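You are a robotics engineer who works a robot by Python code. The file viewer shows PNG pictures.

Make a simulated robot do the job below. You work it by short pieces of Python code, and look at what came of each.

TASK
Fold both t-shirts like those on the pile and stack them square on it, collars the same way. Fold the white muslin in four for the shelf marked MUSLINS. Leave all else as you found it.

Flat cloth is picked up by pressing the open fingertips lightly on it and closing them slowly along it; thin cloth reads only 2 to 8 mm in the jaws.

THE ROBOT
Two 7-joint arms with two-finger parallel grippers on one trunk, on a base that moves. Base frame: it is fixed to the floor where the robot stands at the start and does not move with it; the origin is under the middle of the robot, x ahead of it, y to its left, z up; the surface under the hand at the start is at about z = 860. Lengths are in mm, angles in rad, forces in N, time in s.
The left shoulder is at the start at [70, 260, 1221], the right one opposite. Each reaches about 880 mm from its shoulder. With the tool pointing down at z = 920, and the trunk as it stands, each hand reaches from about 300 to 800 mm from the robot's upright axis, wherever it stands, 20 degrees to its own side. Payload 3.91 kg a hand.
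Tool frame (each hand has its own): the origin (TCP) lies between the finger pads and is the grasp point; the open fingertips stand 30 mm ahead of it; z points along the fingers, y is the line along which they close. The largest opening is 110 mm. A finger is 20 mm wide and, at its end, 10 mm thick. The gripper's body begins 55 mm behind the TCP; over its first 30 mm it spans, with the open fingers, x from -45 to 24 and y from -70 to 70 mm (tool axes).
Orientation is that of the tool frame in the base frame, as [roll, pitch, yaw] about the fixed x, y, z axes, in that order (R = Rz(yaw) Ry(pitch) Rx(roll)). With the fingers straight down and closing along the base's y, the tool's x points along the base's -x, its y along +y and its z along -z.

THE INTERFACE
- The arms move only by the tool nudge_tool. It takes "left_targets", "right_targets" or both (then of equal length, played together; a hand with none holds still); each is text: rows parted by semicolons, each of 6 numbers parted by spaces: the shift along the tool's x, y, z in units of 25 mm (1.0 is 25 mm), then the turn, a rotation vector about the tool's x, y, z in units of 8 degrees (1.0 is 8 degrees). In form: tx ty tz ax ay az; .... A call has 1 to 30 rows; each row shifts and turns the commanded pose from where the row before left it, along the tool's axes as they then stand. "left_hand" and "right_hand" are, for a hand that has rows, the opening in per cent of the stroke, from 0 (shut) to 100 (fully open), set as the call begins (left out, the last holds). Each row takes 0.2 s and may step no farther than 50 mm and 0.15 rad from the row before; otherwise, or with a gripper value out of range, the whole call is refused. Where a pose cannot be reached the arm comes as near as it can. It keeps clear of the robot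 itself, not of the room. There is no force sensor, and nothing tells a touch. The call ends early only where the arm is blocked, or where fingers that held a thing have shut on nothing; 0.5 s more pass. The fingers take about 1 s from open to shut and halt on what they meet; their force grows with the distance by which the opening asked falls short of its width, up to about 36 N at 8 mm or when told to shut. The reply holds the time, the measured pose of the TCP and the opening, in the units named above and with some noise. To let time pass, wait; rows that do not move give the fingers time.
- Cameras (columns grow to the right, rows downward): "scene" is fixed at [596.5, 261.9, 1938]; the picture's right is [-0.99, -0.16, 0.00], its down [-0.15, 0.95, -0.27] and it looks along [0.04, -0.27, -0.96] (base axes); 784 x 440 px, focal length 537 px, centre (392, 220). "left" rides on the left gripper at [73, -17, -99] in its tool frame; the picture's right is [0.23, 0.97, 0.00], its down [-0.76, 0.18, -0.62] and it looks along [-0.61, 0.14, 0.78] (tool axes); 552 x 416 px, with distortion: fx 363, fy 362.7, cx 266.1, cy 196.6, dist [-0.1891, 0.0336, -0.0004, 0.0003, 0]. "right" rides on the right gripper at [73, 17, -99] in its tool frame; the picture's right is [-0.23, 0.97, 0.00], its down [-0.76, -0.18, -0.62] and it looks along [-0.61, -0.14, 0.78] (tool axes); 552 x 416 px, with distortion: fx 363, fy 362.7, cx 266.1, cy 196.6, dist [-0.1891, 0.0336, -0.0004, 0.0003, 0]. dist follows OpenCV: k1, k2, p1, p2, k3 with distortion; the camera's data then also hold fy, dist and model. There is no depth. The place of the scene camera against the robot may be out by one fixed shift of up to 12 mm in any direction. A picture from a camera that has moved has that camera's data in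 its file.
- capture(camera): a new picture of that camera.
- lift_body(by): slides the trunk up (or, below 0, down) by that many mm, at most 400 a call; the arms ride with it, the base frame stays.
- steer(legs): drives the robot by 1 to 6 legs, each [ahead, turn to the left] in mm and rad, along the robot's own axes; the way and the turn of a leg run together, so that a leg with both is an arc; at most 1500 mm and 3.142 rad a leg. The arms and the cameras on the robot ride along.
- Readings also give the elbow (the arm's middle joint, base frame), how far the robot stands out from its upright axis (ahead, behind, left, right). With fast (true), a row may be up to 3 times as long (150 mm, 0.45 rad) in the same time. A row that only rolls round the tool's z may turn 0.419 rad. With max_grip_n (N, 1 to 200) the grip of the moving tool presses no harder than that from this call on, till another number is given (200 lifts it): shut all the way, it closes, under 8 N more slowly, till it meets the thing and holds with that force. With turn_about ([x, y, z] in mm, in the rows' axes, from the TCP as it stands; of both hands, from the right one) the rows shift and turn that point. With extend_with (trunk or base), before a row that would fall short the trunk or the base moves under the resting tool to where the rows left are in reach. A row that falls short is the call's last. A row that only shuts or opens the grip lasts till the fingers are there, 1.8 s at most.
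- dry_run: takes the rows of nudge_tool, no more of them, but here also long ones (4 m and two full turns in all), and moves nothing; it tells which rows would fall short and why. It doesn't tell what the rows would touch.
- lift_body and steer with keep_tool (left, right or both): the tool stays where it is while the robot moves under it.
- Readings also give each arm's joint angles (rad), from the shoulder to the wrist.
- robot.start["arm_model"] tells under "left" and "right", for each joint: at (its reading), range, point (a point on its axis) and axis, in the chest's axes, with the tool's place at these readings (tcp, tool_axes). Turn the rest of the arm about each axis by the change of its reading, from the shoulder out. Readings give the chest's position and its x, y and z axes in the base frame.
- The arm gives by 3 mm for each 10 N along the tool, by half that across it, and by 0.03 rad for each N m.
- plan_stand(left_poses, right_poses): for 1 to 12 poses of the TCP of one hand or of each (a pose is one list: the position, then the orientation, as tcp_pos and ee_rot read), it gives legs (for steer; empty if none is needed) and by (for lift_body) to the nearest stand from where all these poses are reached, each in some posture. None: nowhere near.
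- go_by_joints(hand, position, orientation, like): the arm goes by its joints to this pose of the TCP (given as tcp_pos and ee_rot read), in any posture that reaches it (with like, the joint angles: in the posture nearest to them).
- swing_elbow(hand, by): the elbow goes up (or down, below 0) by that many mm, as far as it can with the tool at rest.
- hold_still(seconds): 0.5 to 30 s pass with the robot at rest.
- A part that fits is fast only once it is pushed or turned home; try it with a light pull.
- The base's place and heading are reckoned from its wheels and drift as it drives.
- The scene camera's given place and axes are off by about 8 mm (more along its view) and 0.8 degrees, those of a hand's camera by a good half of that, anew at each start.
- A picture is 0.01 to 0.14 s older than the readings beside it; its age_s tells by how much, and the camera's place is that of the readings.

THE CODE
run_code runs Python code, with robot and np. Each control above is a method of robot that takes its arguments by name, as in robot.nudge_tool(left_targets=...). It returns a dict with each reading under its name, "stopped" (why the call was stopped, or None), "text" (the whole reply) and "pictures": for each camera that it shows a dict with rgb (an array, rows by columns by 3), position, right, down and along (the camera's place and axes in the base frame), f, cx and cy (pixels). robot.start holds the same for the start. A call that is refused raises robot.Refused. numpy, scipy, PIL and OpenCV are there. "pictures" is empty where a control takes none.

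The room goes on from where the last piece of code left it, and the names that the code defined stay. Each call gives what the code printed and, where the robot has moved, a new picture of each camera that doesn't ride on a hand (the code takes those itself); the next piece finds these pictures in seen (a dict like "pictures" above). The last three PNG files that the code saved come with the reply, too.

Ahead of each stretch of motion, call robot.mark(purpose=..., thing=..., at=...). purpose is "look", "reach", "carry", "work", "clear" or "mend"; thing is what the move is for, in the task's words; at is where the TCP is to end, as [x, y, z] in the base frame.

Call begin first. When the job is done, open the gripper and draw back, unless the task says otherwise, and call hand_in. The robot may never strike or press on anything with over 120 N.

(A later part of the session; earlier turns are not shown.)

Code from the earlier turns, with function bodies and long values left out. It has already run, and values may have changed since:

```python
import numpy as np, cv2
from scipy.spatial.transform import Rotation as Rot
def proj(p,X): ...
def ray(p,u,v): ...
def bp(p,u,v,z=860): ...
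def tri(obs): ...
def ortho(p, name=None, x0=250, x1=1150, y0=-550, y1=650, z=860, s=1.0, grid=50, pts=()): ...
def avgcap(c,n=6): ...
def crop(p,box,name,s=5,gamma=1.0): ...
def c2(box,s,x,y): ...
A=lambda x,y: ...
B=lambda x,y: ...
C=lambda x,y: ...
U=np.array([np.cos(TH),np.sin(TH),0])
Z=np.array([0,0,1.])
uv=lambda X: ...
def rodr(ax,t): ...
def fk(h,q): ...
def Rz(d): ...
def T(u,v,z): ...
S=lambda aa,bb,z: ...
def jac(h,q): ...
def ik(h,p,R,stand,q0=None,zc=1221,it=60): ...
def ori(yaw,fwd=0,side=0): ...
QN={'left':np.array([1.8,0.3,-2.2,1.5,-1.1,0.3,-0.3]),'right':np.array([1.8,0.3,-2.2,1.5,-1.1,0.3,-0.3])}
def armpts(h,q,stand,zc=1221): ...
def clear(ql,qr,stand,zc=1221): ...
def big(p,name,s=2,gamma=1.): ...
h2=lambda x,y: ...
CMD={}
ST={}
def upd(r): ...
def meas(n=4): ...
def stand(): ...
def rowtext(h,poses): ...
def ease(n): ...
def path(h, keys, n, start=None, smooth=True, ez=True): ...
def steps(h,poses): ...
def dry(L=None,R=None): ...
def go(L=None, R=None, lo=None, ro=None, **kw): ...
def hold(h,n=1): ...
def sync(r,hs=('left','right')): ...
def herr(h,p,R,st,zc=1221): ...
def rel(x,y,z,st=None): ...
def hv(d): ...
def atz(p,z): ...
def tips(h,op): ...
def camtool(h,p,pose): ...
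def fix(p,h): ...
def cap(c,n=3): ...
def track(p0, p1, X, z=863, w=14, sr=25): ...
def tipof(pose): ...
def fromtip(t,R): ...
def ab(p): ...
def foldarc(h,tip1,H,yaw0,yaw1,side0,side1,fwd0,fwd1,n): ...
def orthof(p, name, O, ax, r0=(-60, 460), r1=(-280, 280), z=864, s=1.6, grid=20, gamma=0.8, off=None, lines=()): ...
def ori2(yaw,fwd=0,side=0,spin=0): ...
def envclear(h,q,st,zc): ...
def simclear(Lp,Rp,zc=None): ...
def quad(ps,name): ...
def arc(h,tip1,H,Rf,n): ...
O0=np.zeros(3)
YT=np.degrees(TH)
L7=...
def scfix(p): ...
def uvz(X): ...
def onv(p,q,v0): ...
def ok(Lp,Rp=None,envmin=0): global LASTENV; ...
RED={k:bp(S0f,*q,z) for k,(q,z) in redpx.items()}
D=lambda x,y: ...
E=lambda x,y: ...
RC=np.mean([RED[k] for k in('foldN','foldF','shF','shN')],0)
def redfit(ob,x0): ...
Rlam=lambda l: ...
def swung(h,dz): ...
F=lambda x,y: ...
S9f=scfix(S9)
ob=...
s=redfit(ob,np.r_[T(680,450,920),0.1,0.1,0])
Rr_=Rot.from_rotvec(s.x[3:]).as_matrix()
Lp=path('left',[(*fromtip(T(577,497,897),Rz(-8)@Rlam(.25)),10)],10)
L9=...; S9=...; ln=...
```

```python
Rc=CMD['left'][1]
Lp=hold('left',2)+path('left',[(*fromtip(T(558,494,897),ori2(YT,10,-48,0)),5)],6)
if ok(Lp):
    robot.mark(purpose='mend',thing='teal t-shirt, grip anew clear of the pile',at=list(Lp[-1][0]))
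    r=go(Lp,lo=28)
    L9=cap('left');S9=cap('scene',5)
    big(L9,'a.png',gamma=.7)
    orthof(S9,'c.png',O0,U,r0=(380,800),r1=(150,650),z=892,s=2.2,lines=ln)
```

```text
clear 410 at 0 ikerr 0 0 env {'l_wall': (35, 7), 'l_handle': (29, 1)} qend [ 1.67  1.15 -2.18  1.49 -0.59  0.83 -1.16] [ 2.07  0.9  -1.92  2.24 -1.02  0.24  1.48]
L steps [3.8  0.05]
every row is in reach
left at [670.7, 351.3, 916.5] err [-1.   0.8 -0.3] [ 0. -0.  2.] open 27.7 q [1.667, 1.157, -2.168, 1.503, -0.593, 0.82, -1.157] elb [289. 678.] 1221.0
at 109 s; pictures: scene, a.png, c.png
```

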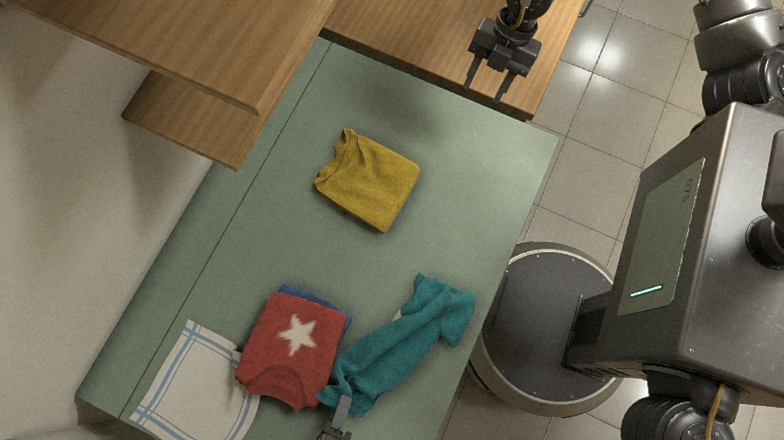

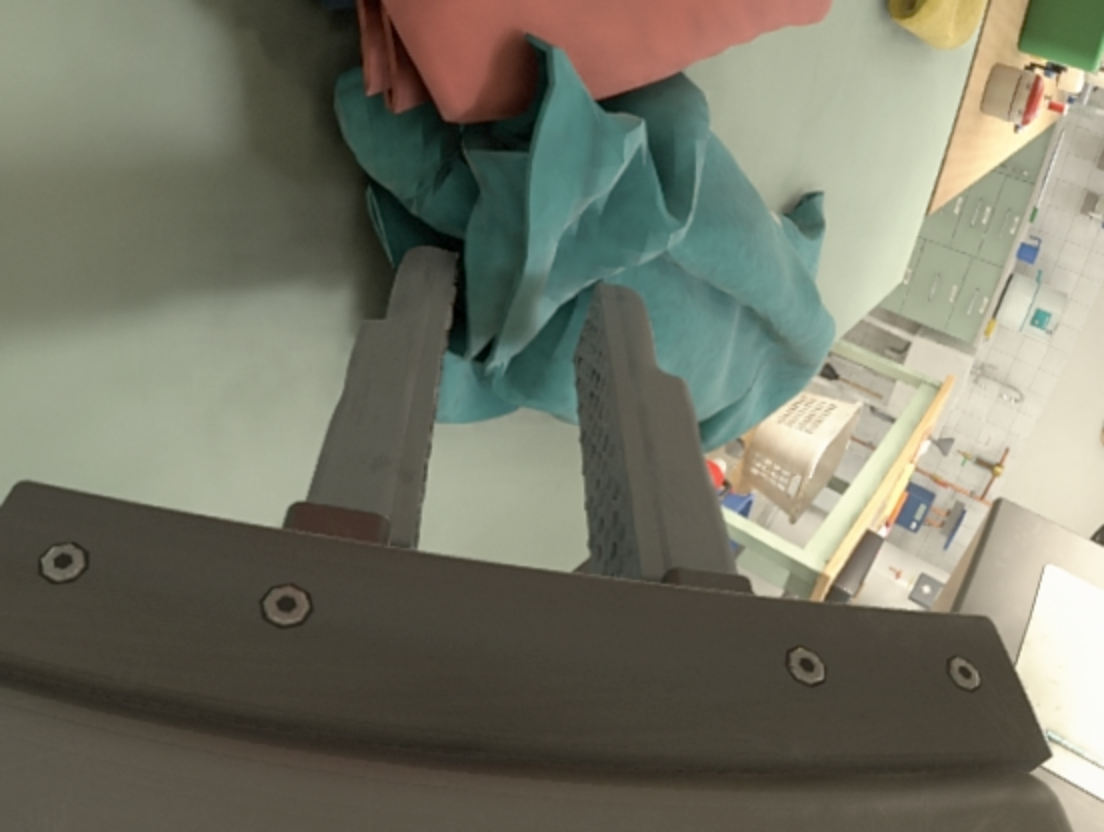

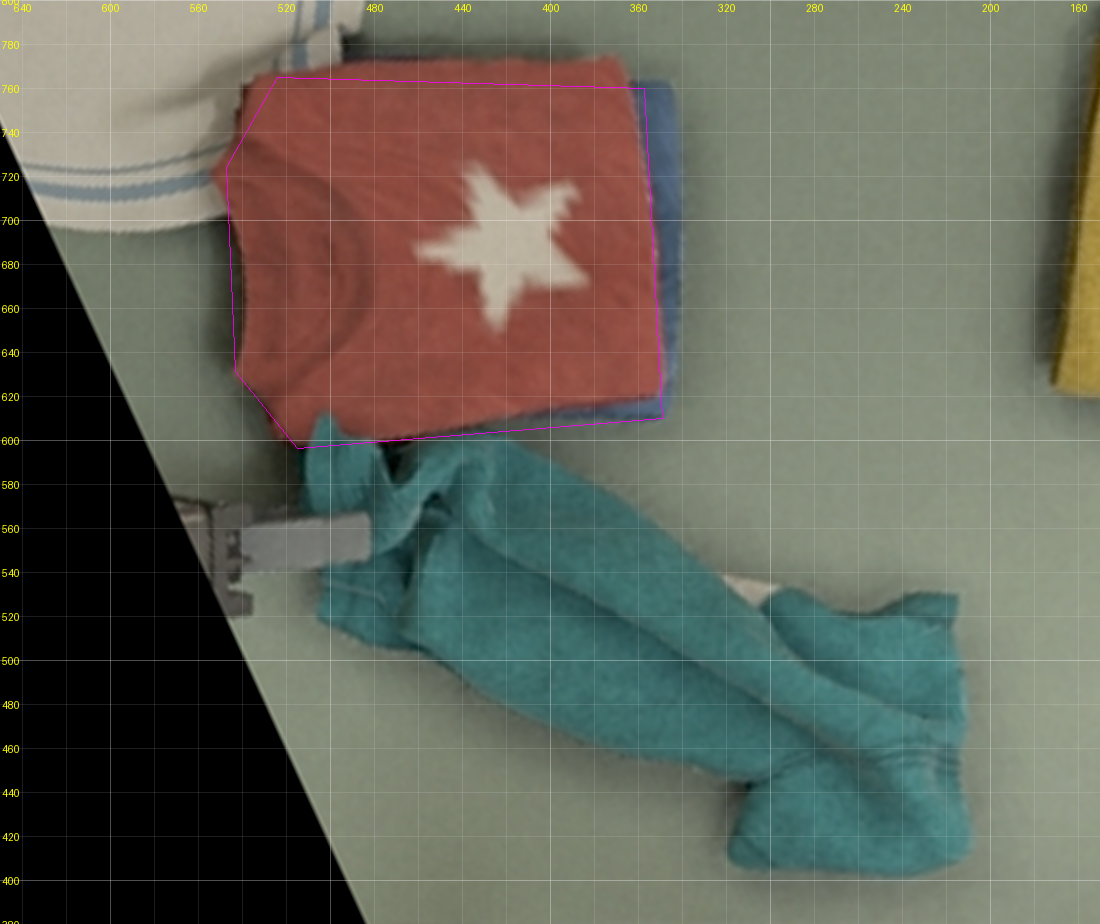

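```python
r=go(hold('left',1),lo=0,max_grip_n=25)
Lp=path('left',[(*fromtip(T(528,486,915),ori2(YT,10,-44,0)),5)],6)
robot.mark(purpose='carry',thing='teal t-shirt, off the pile',at=list(Lp[-1][0]))
r=go(Lp)
L9=cap('left');S9=cap('scene',5)
big(L9,'a.png',gamma=.7)
orthof(S9,'c.png',O0,U,r0=(380,800),r1=(150,650),z=892,s=2.2,lines=ln);
```

```text
left at [670.7, 351.2, 916.8] err [-1.   0.7  0. ] [-1.  2.  1.] open 2.8 q [1.667, 1.157, -2.166, 1.503, -0.595, 0.82, -1.157] elb [289. 678.] 1221.0
left at [639.1, 350.2, 935.9] err [-0.9  0.8 -0.4] [-2. -3.  1.] open 2.8 q [1.765, 1.255, -2.161, 1.696, -0.695, 0.67, -1.134] elb [255. 691.] 1232.0
at 112 s; pictures: scene, a.png, c.png
```

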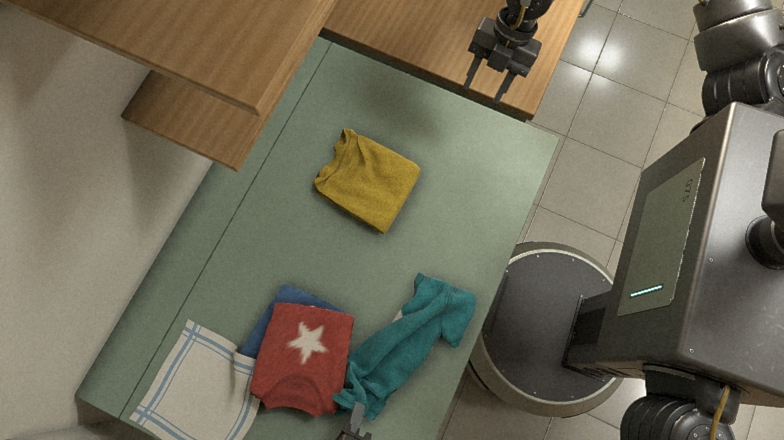

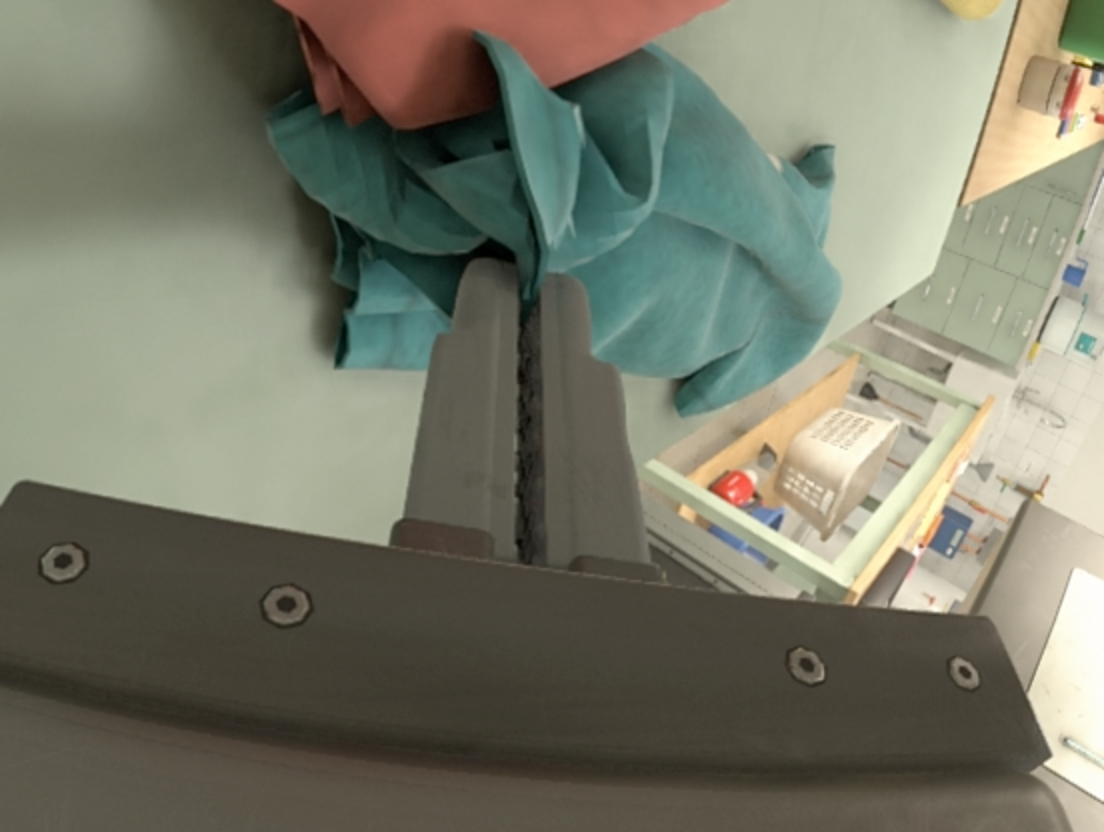

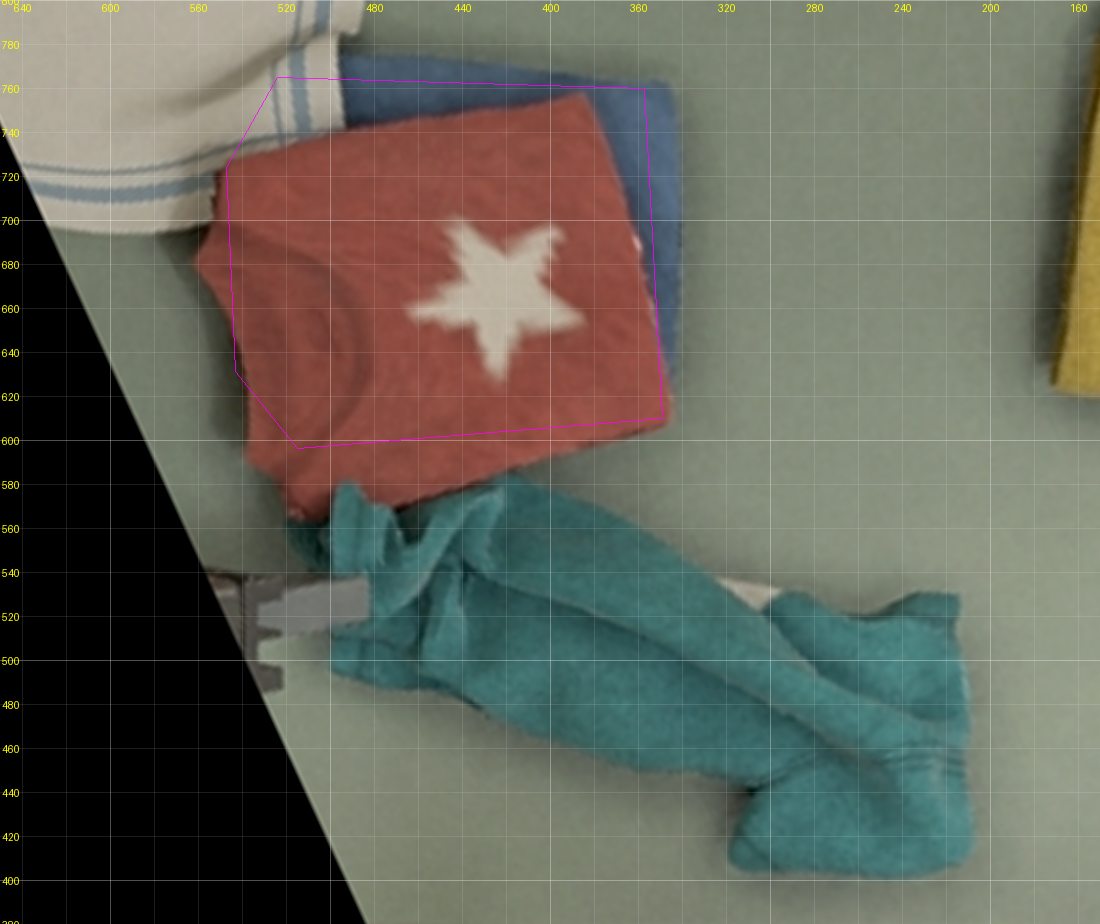

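```python
L9=cap('left',10);S9=cap('scene',8)
crop(L9,(130,0,330,140),'a.png',s=7,gamma=.6);crop(S9,(300,360,400,430),'b.png',s=12,gamma=.7)
crop(L7,(270,25,350,95),'c.png',s=12,gamma=.6)
```

```text
at 112 s; pictures: a.png, b.png, c.png
```

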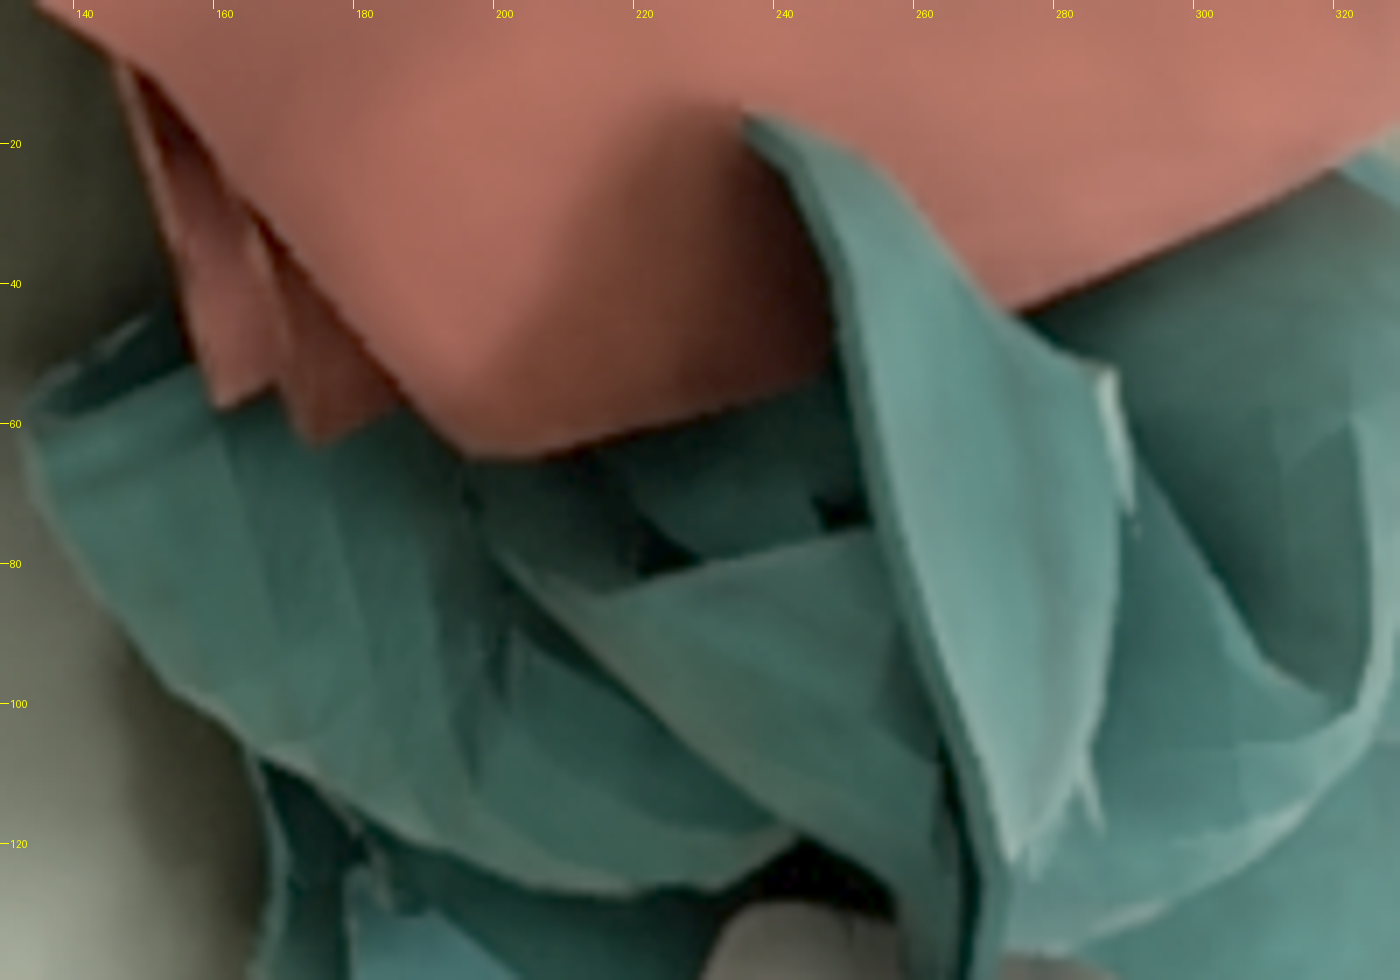

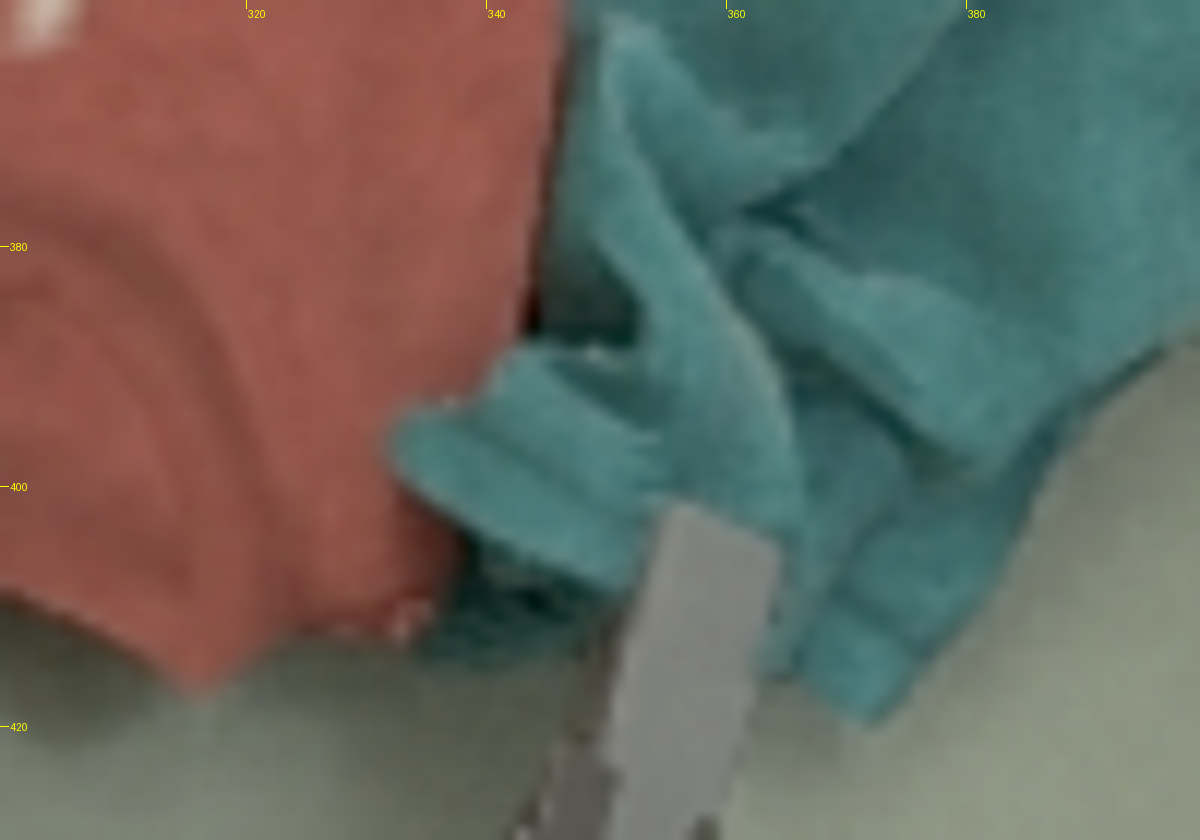

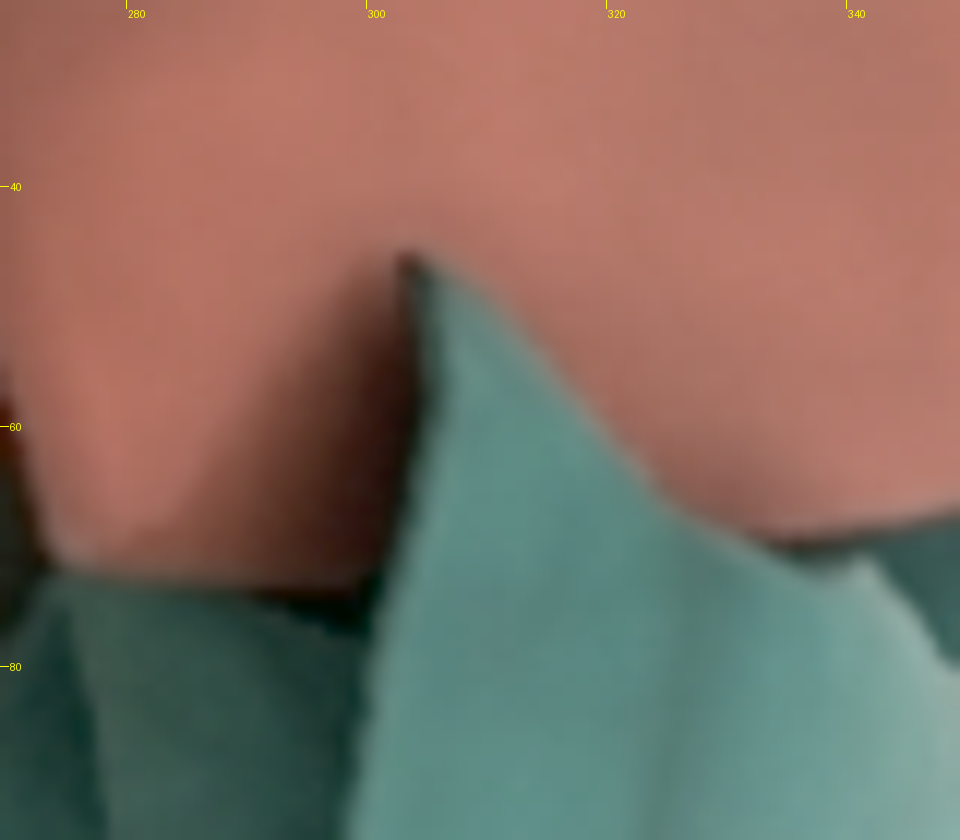

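```python
st=stand()
for tp in[(635,430),(640,410),(630,395)]:
  for hdg in(40,55,70):
    for fw in(35,45,55):
        q,e=ik('right',*fromtip(T(*tp,899),ori2(YT+hdg,fw)),st,QN['right'])
        if e<8: print(tp,hdg,fw,round(e),q,round(clear(np.array(ST['left_joint angles']),q,st)))
```

```text
(635, 430) 40 55 5 [ 1.01 -0.38 -1.44  1.09 -0.25 -0.97 -1.81] 64
(635, 430) 55 55 0 [ 1.4  -0.38 -1.93  1.09 -0.37 -0.51 -1.18] 82
(635, 430) 70 45 2 [ 1.27 -0.38 -1.49  0.86 -0.7  -0.3  -1.76] 93
(635, 430) 70 55 0 [ 1.5  -0.37 -2.16  1.05 -0.16 -0.17 -1.18] 104
(640, 410) 40 55 0 [ 1.27 -0.38 -1.73  1.11 -0.51 -0.85 -1.19] 78
(640, 410) 55 45 0 [ 1.4  -0.38 -1.76  1.02 -0.65 -0.42 -1.23] 90
(640, 410) 55 55 0 [ 1.52 -0.38 -2.12  1.18 -0.31 -0.47 -0.96] 101
(640, 410) 70 45 0 [ 1.55 -0.38 -2.06  1.01 -0.4  -0.05 -1.19] 111
(640, 410) 70 55 0 [ 1.51 -0.31 -2.15  1.13 -0.15 -0.19 -1.2 ] 123
(630, 395) 40 45 0 [ 1.15 -0.38 -1.38  1.08 -0.77 -0.94 -1.38] 80
(630, 395) 40 55 0 [ 1.38 -0.38 -1.87  1.21 -0.58 -0.82 -0.92] 89
(630, 395) 55 45 0 [ 1.54 -0.38 -1.98  1.16 -0.57 -0.36 -0.95] 101
(630, 395) 55 55 0 [ 1.58 -0.37 -2.19  1.28 -0.29 -0.52 -0.87] 112
(630, 395) 70 35 4 [ 1.36 -0.38 -1.51  0.87 -0.91 -0.26 -1.63] 112
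(630, 395) 70 45 0 [ 1.59 -0.35 -2.11  1.14 -0.36 -0.1  -1.12] 122
(630, 395) 70 55 0 [ 1.52 -0.27 -2.14  1.23 -0.14 -0.26 -1.21] 134
at 112 s; pictures: none, as the robot has not moved
```

```python
RH=ori2(YT+64,48)
Rp=path('right',[(*fromtip(T(600,130,1010),ori2(YT+30,34,0,-40)),5),(*fromtip(T(638,385,945),ori2(YT+60,46,0,-4)),10),(*fromtip(T(642,416,922),RH),12)],28)
if ok(None,Rp):
    robot.mark(purpose='mend',thing='red t-shirt of the pile, hold it down',at=list(Rp[-1][0]-20*Z))
    r=go(None,Rp,ro=50)
    R9=cap('right');S9=cap('scene',3)
    big(R9,'a.png',gamma=.7)
    orthof(S9,'c.png',O0,U,r0=(380,800),r1=(150,650),z=892,s=2.2,lines=ln);
```

```text
clear 96 at 26 ikerr 0 0 env {} qend [ 1.76  1.25 -2.16  1.7  -0.69  0.67 -1.13] [ 1.58 -0.38 -2.04  1.08 -0.42 -0.19 -1.08]
R steps [32.87  0.16]
every row is in reach
Traceback (most recent call last):
  File "code58", line 6, in <module>
    r=go(None,Rp,ro=50)
  File "code11", line 57, in go
    r=robot.nudge_tool(**kw); upd(r)
Refused: row 10 steps farther than a row can; nothing moved
at 112 s; pictures: scene
```

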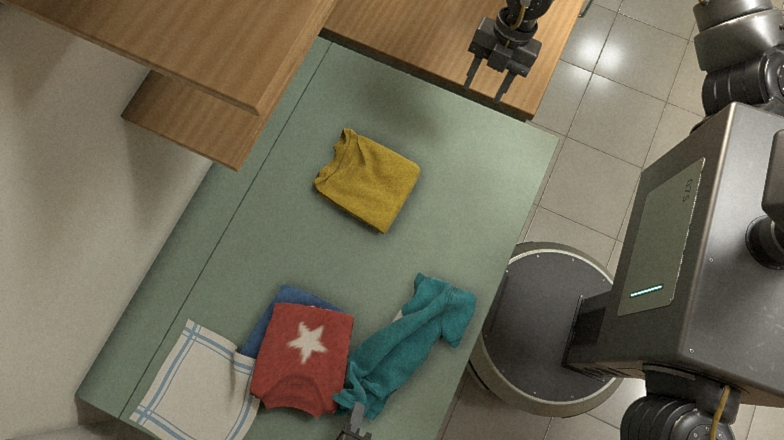

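```python
Rp=path('right',[(*fromtip(T(600,130,1010),ori2(YT+30,32,0,-48)),5.5),(*fromtip(T(638,385,945),ori2(YT+58,45,0,-10)),10.5),(*fromtip(T(642,416,922),RH),12)],30)
if ok(None,Rp):
    r=go(None,Rp,ro=50)
    R9=cap('right');S9=cap('scene',3)
    big(R9,'a.png',gamma=.7)
    orthof(S9,'c.png',O0,U,r0=(380,800),r1=(150,650),z=892,s=2.2,lines=ln);
```

```text
clear 96 at 28 ikerr 0 0 env {} qend [ 1.76  1.25 -2.16  1.7  -0.69  0.67 -1.13] [ 1.58 -0.38 -2.04  1.08 -0.42 -0.19 -1.08]
R steps [29.58  0.13]
every row is in reach
right at [714.9, 214.0, 942.5] err [0.2 0.1 0.4] [-1.  4.  0.] open 50.2 q [1.564, -0.365, -1.986, 1.084, -0.45, -0.197, -1.122] elb [514.   1.] 1204.0
at 119 s; pictures: scene, a.png, c.png
```

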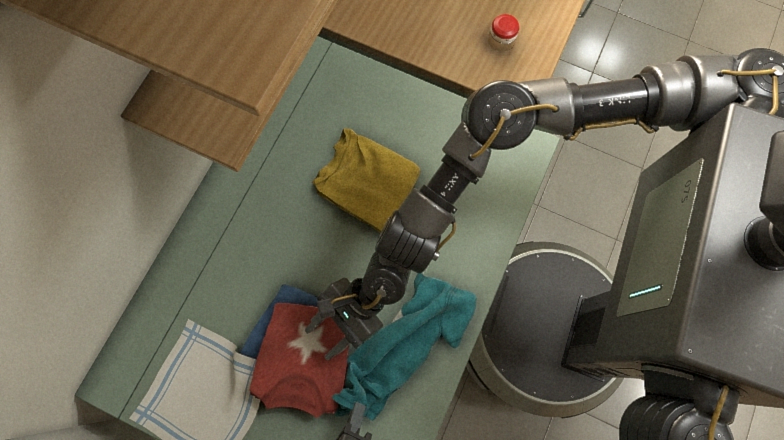

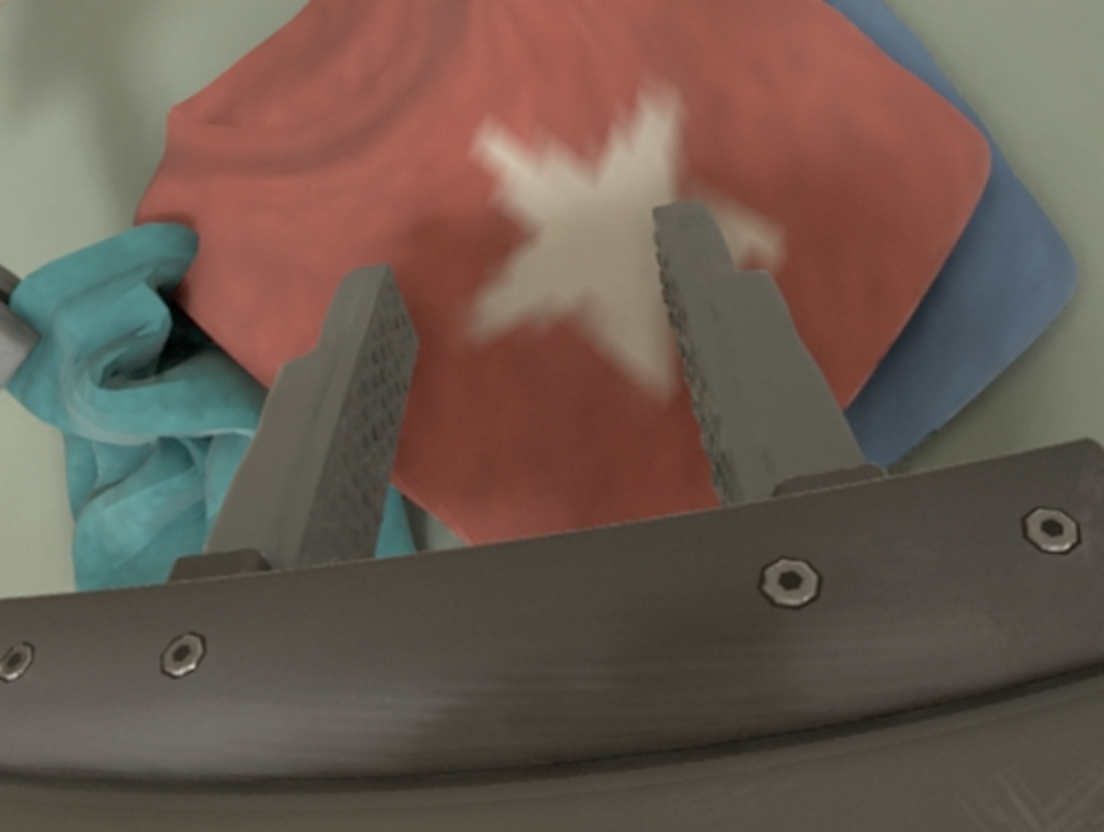

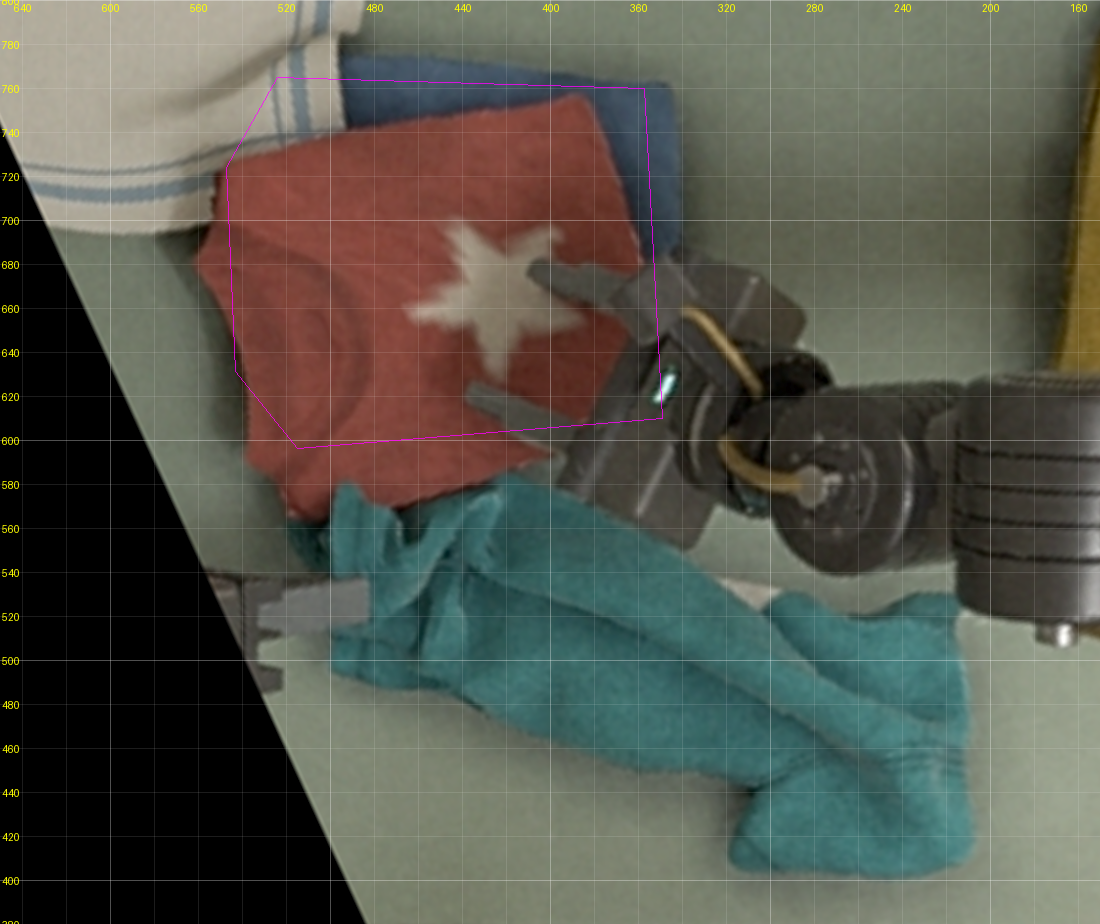

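```python
Rp=path('right',[fromtip(T(647,417,898),RH)],6)
r=go(None,Rp)
R9=cap('right');L9=cap('left'); quad([L9,R9],'a.png')
```

```text
right at [719.3, 213.3, 921.9] err [-0.5 -0.2  3.8] [ 4. -0.  0.] open 50.2 q [1.477, -0.363, -1.957, 1.019, -0.438, -0.208, -1.227] elb [512.   0.] 1178.0
at 122 s; pictures: scene, a.png
```

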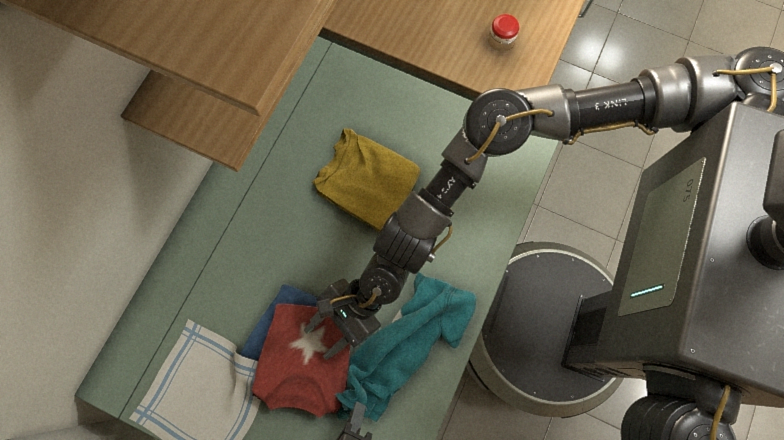

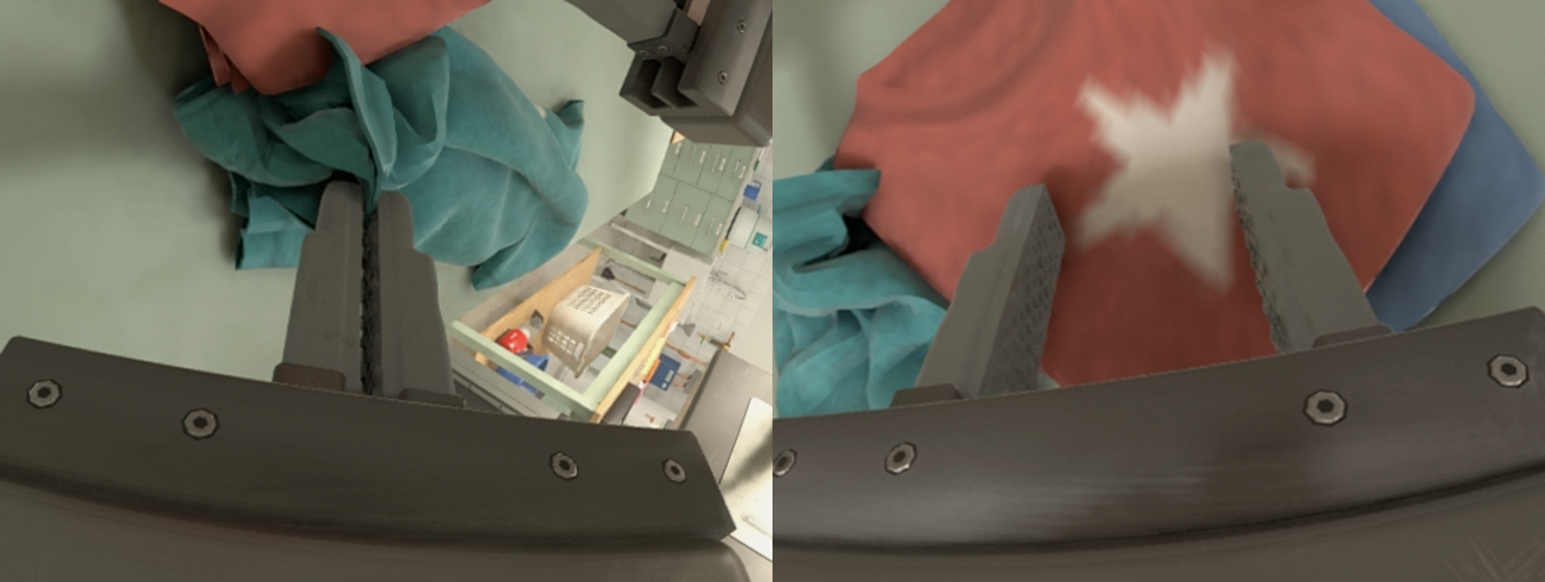

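```python
Lp=path('left',[(*fromtip(T(497,498,910),ori2(YT,8,-36,0)),5)],10)
if ok(Lp):
    robot.mark(purpose='mend',thing='teal t-shirt, free it from the red one',at=list(Lp[-1][0]))
    r=go(Lp,lo=0,max_grip_n=200); print(r['right_tcp_pos'])
    R9=cap('right');L9=cap('left');S9=cap('scene'); quad([L9,R9],'a.png')
    orthof(S9,'c.png',O0,U,r0=(380,800),r1=(150,650),z=892,s=2.2,lines=ln);
```

```text
clear 106 at 0 ikerr 0 0 env {'l_wall': (16, 9), 'l_handle': (84, 0)} qend [ 1.84  1.31 -2.17  1.81 -0.84  0.51 -1.13] [ 1.48 -0.36 -1.96  1.02 -0.44 -0.21 -1.23]
L steps [4.04 0.02]
every row is in reach
left at [611.9, 366.4, 933.5] err [-0.9  0.4 -0.5] [-2. -1. -0.] open 2.5 q [1.826, 1.318, -2.152, 1.82, -0.841, 0.504, -1.122] elb [231. 697.] 1235.0
[719.9, 213.7, 920.0]
at 125 s; pictures: scene, a.png, c.png
```

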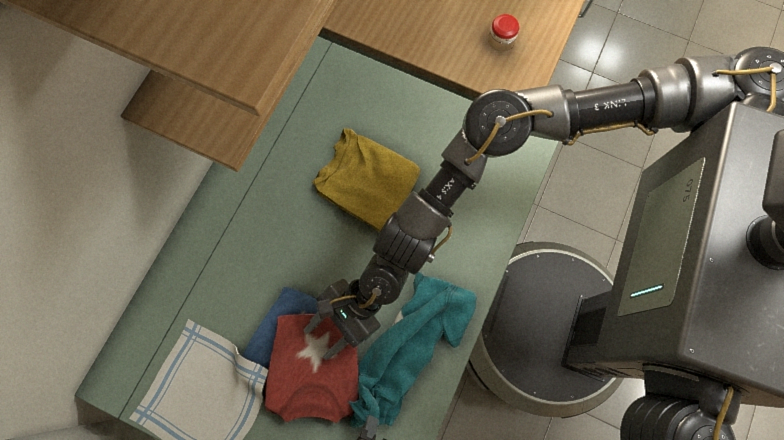

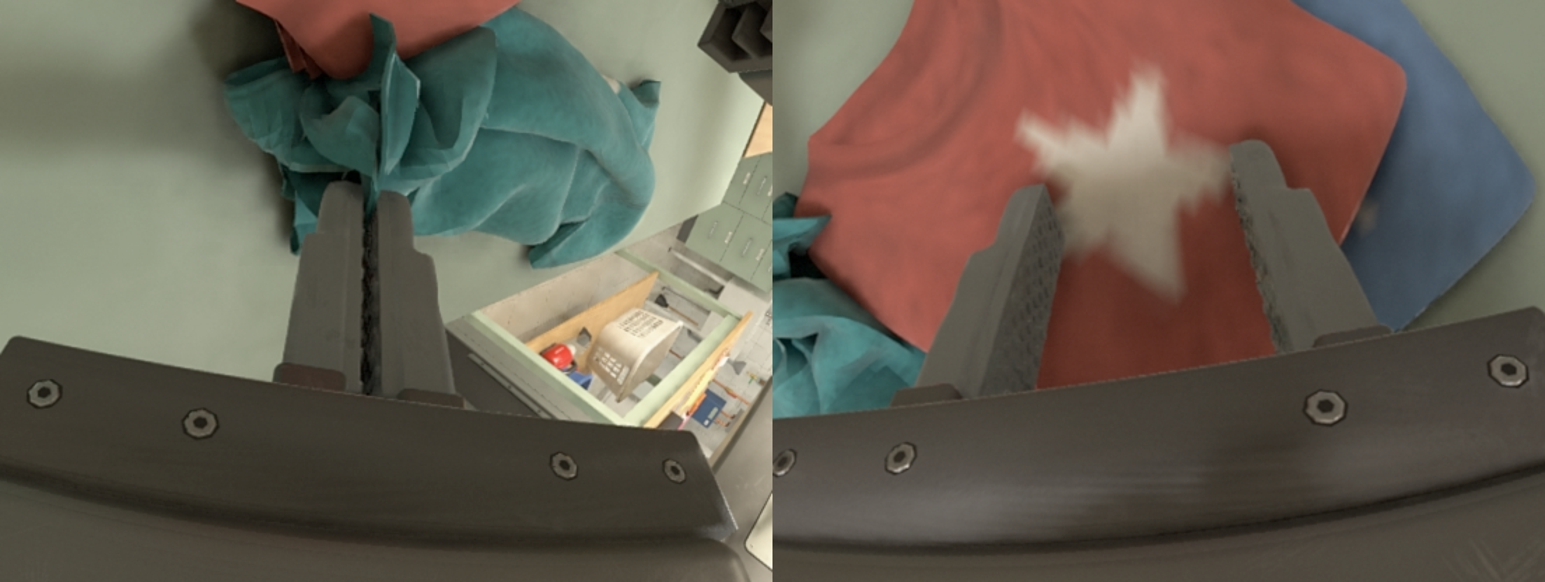

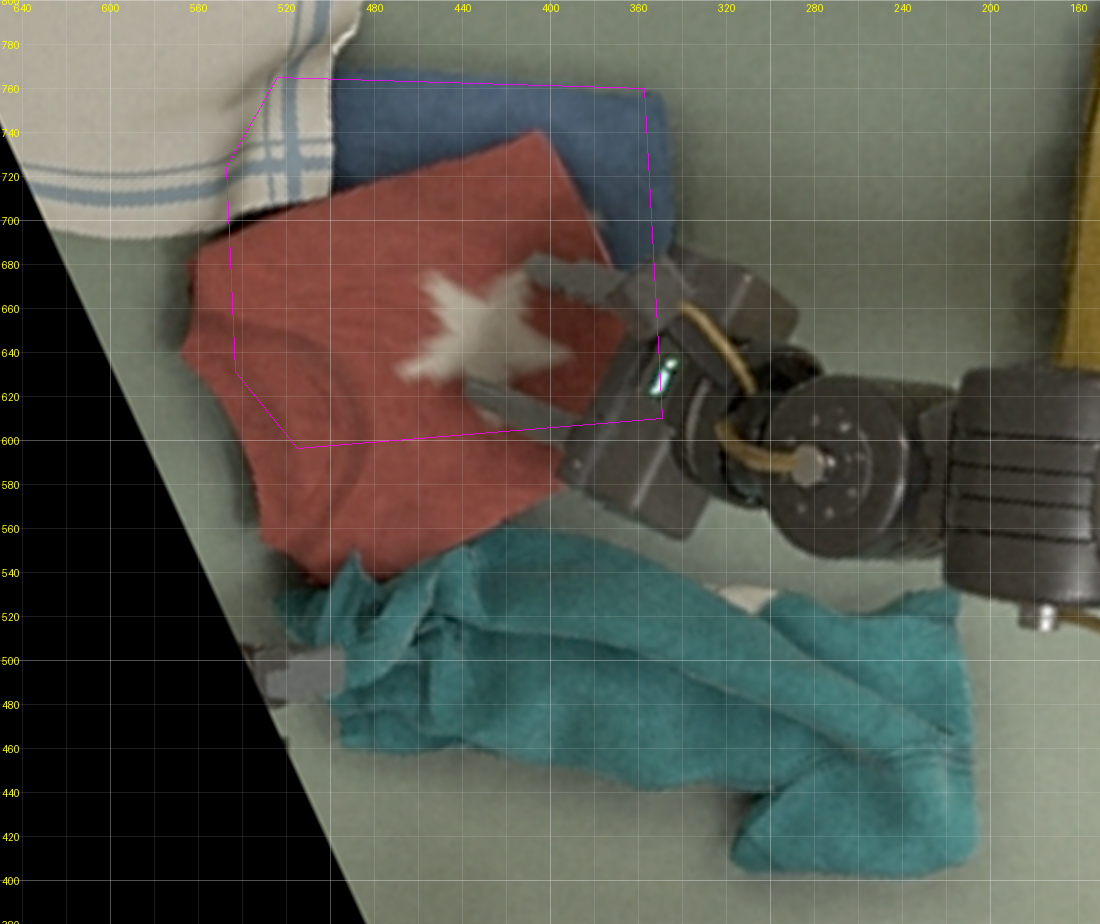

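```python
Rl=ori2(YT,8,-36,0)
Lp=path('left',[(*fromtip(T(518,497,938),Rl),4),(*fromtip(T(540,494,952),Rl),7),(*fromtip(T(546,493,976),Rl),12)],14)
Rp=path('right',[(*fromtip(T(647,417,892),RH),4),(*fromtip(T(647,417,890),RH),12)],14)
if ok(Lp,Rp):
    r=go(Lp,Rp,lo=0)
    R9=cap('right');L9=cap('left');S9=cap('scene'); quad([L9,R9],'a.png')
    orthof(S9,'c.png',O0,U,r0=(380,800),r1=(150,650),z=892,s=2.2,lines=ln);
```

```text
clear 114 at 0 ikerr 0 0 env {'l_wall': (16, 0)} qend [ 1.94  1.21 -2.1   1.72 -0.96  0.62 -1.07] [ 1.45 -0.38 -1.97  0.99 -0.43 -0.21 -1.24]
L steps [10.79  0.  ]
R steps [1.43 0.  ]
every row is in reach
left at [656.7, 349.6, 1000.1] err [-2.   1.4  0.1] [-3. -0. -1.] open 2.5 q [1.922, 1.218, -2.07, 1.721, -0.969, 0.609, -1.07] elb [264. 686.] 1261.0
right at [718.9, 213.6, 915.0] err [-0.9  0.1  4.9] [11. -6. -1.] open 50.2 q [1.461, -0.365, -1.965, 1.011, -0.419, -0.213, -1.239] elb [511.  -0.] 1172.0
at 129 s; pictures: scene, a.png, c.png
```

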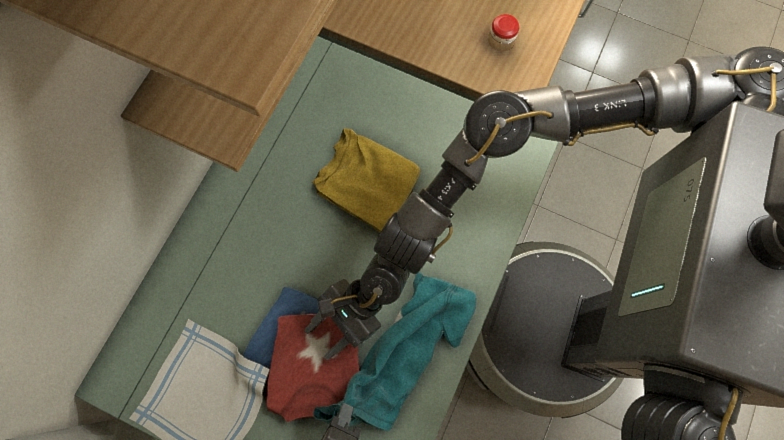

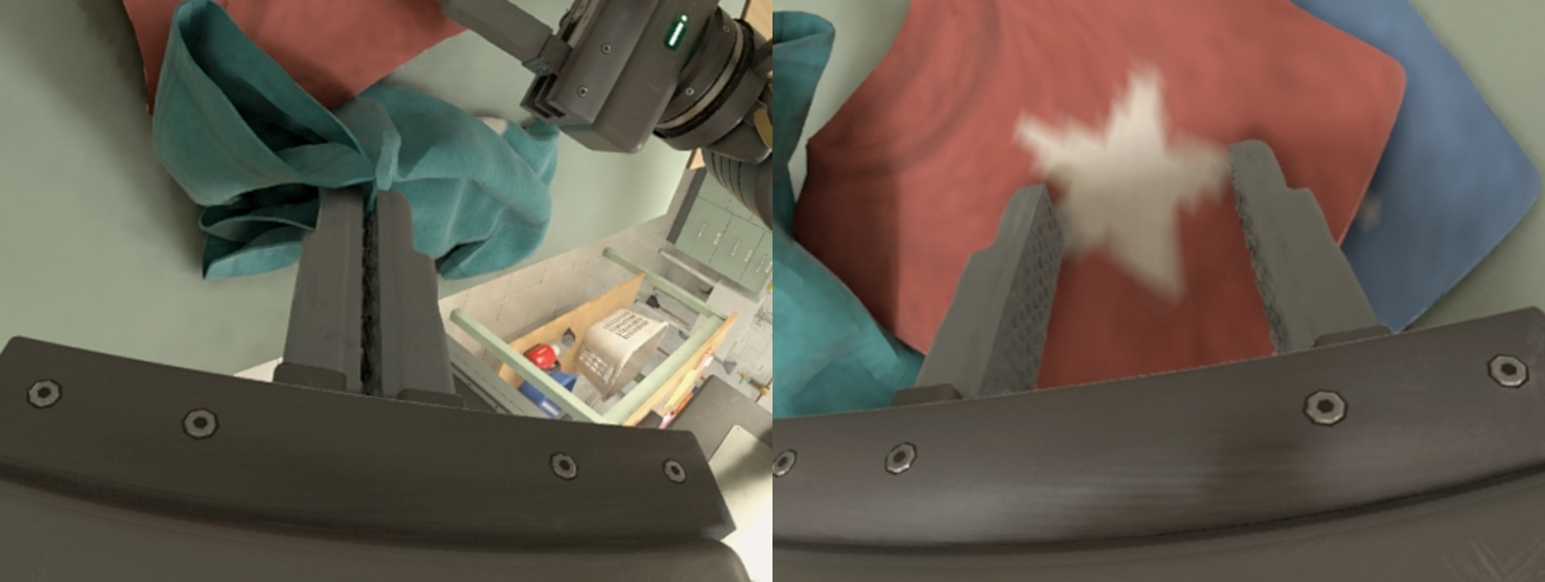

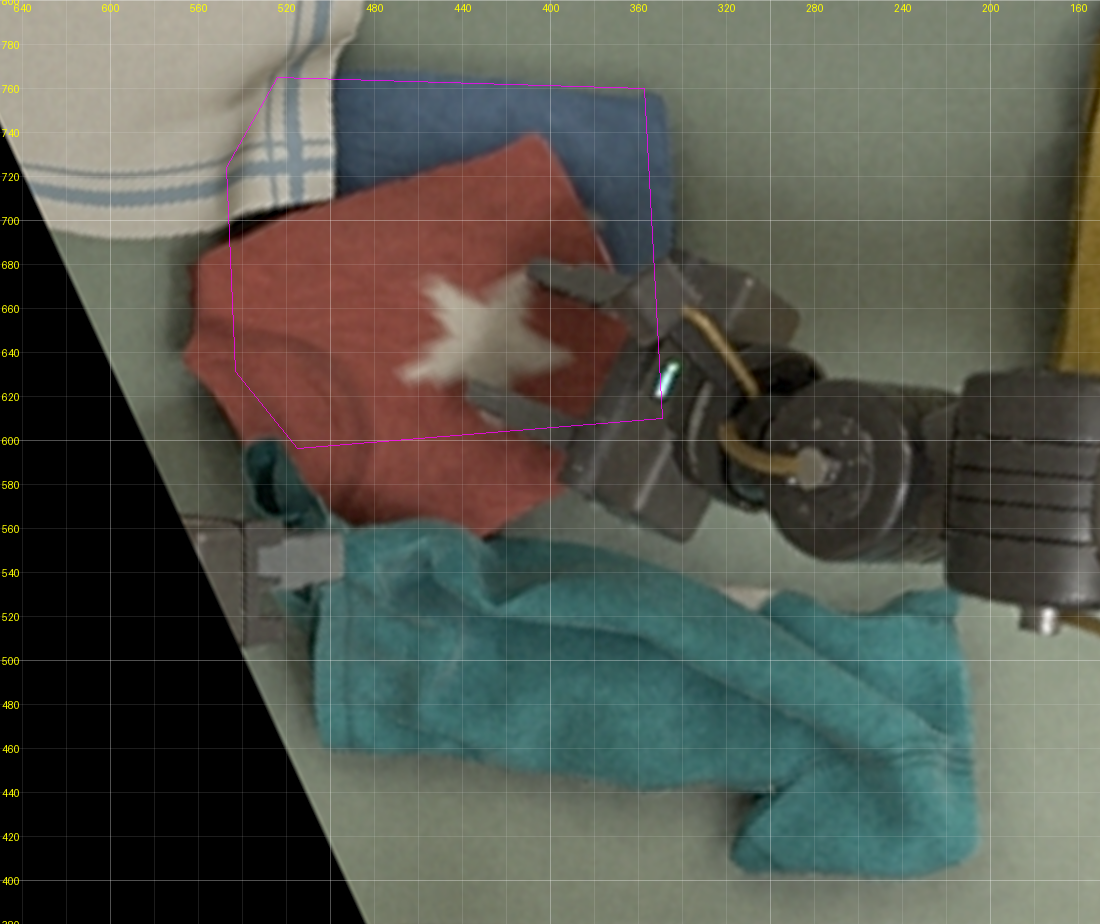

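```python
L9=cap('left',6);R9=cap('right',6);S9=cap('scene',6)
crop(L9,(90,0,410,210),'a.png',s=4,gamma=.6);crop(R9,(0,0,200,300),'b.png',s=4,gamma=.6);crop(S9,(280,360,420,440),'c.png',s=9,gamma=.7)
print(uvz(tri([(L9,135,1),(scfix(S9),316,411),(R9,38,12)])[0]))
```

```text
[596. 527. 919.]
at 129 s; pictures: a.png, b.png, c.png
```

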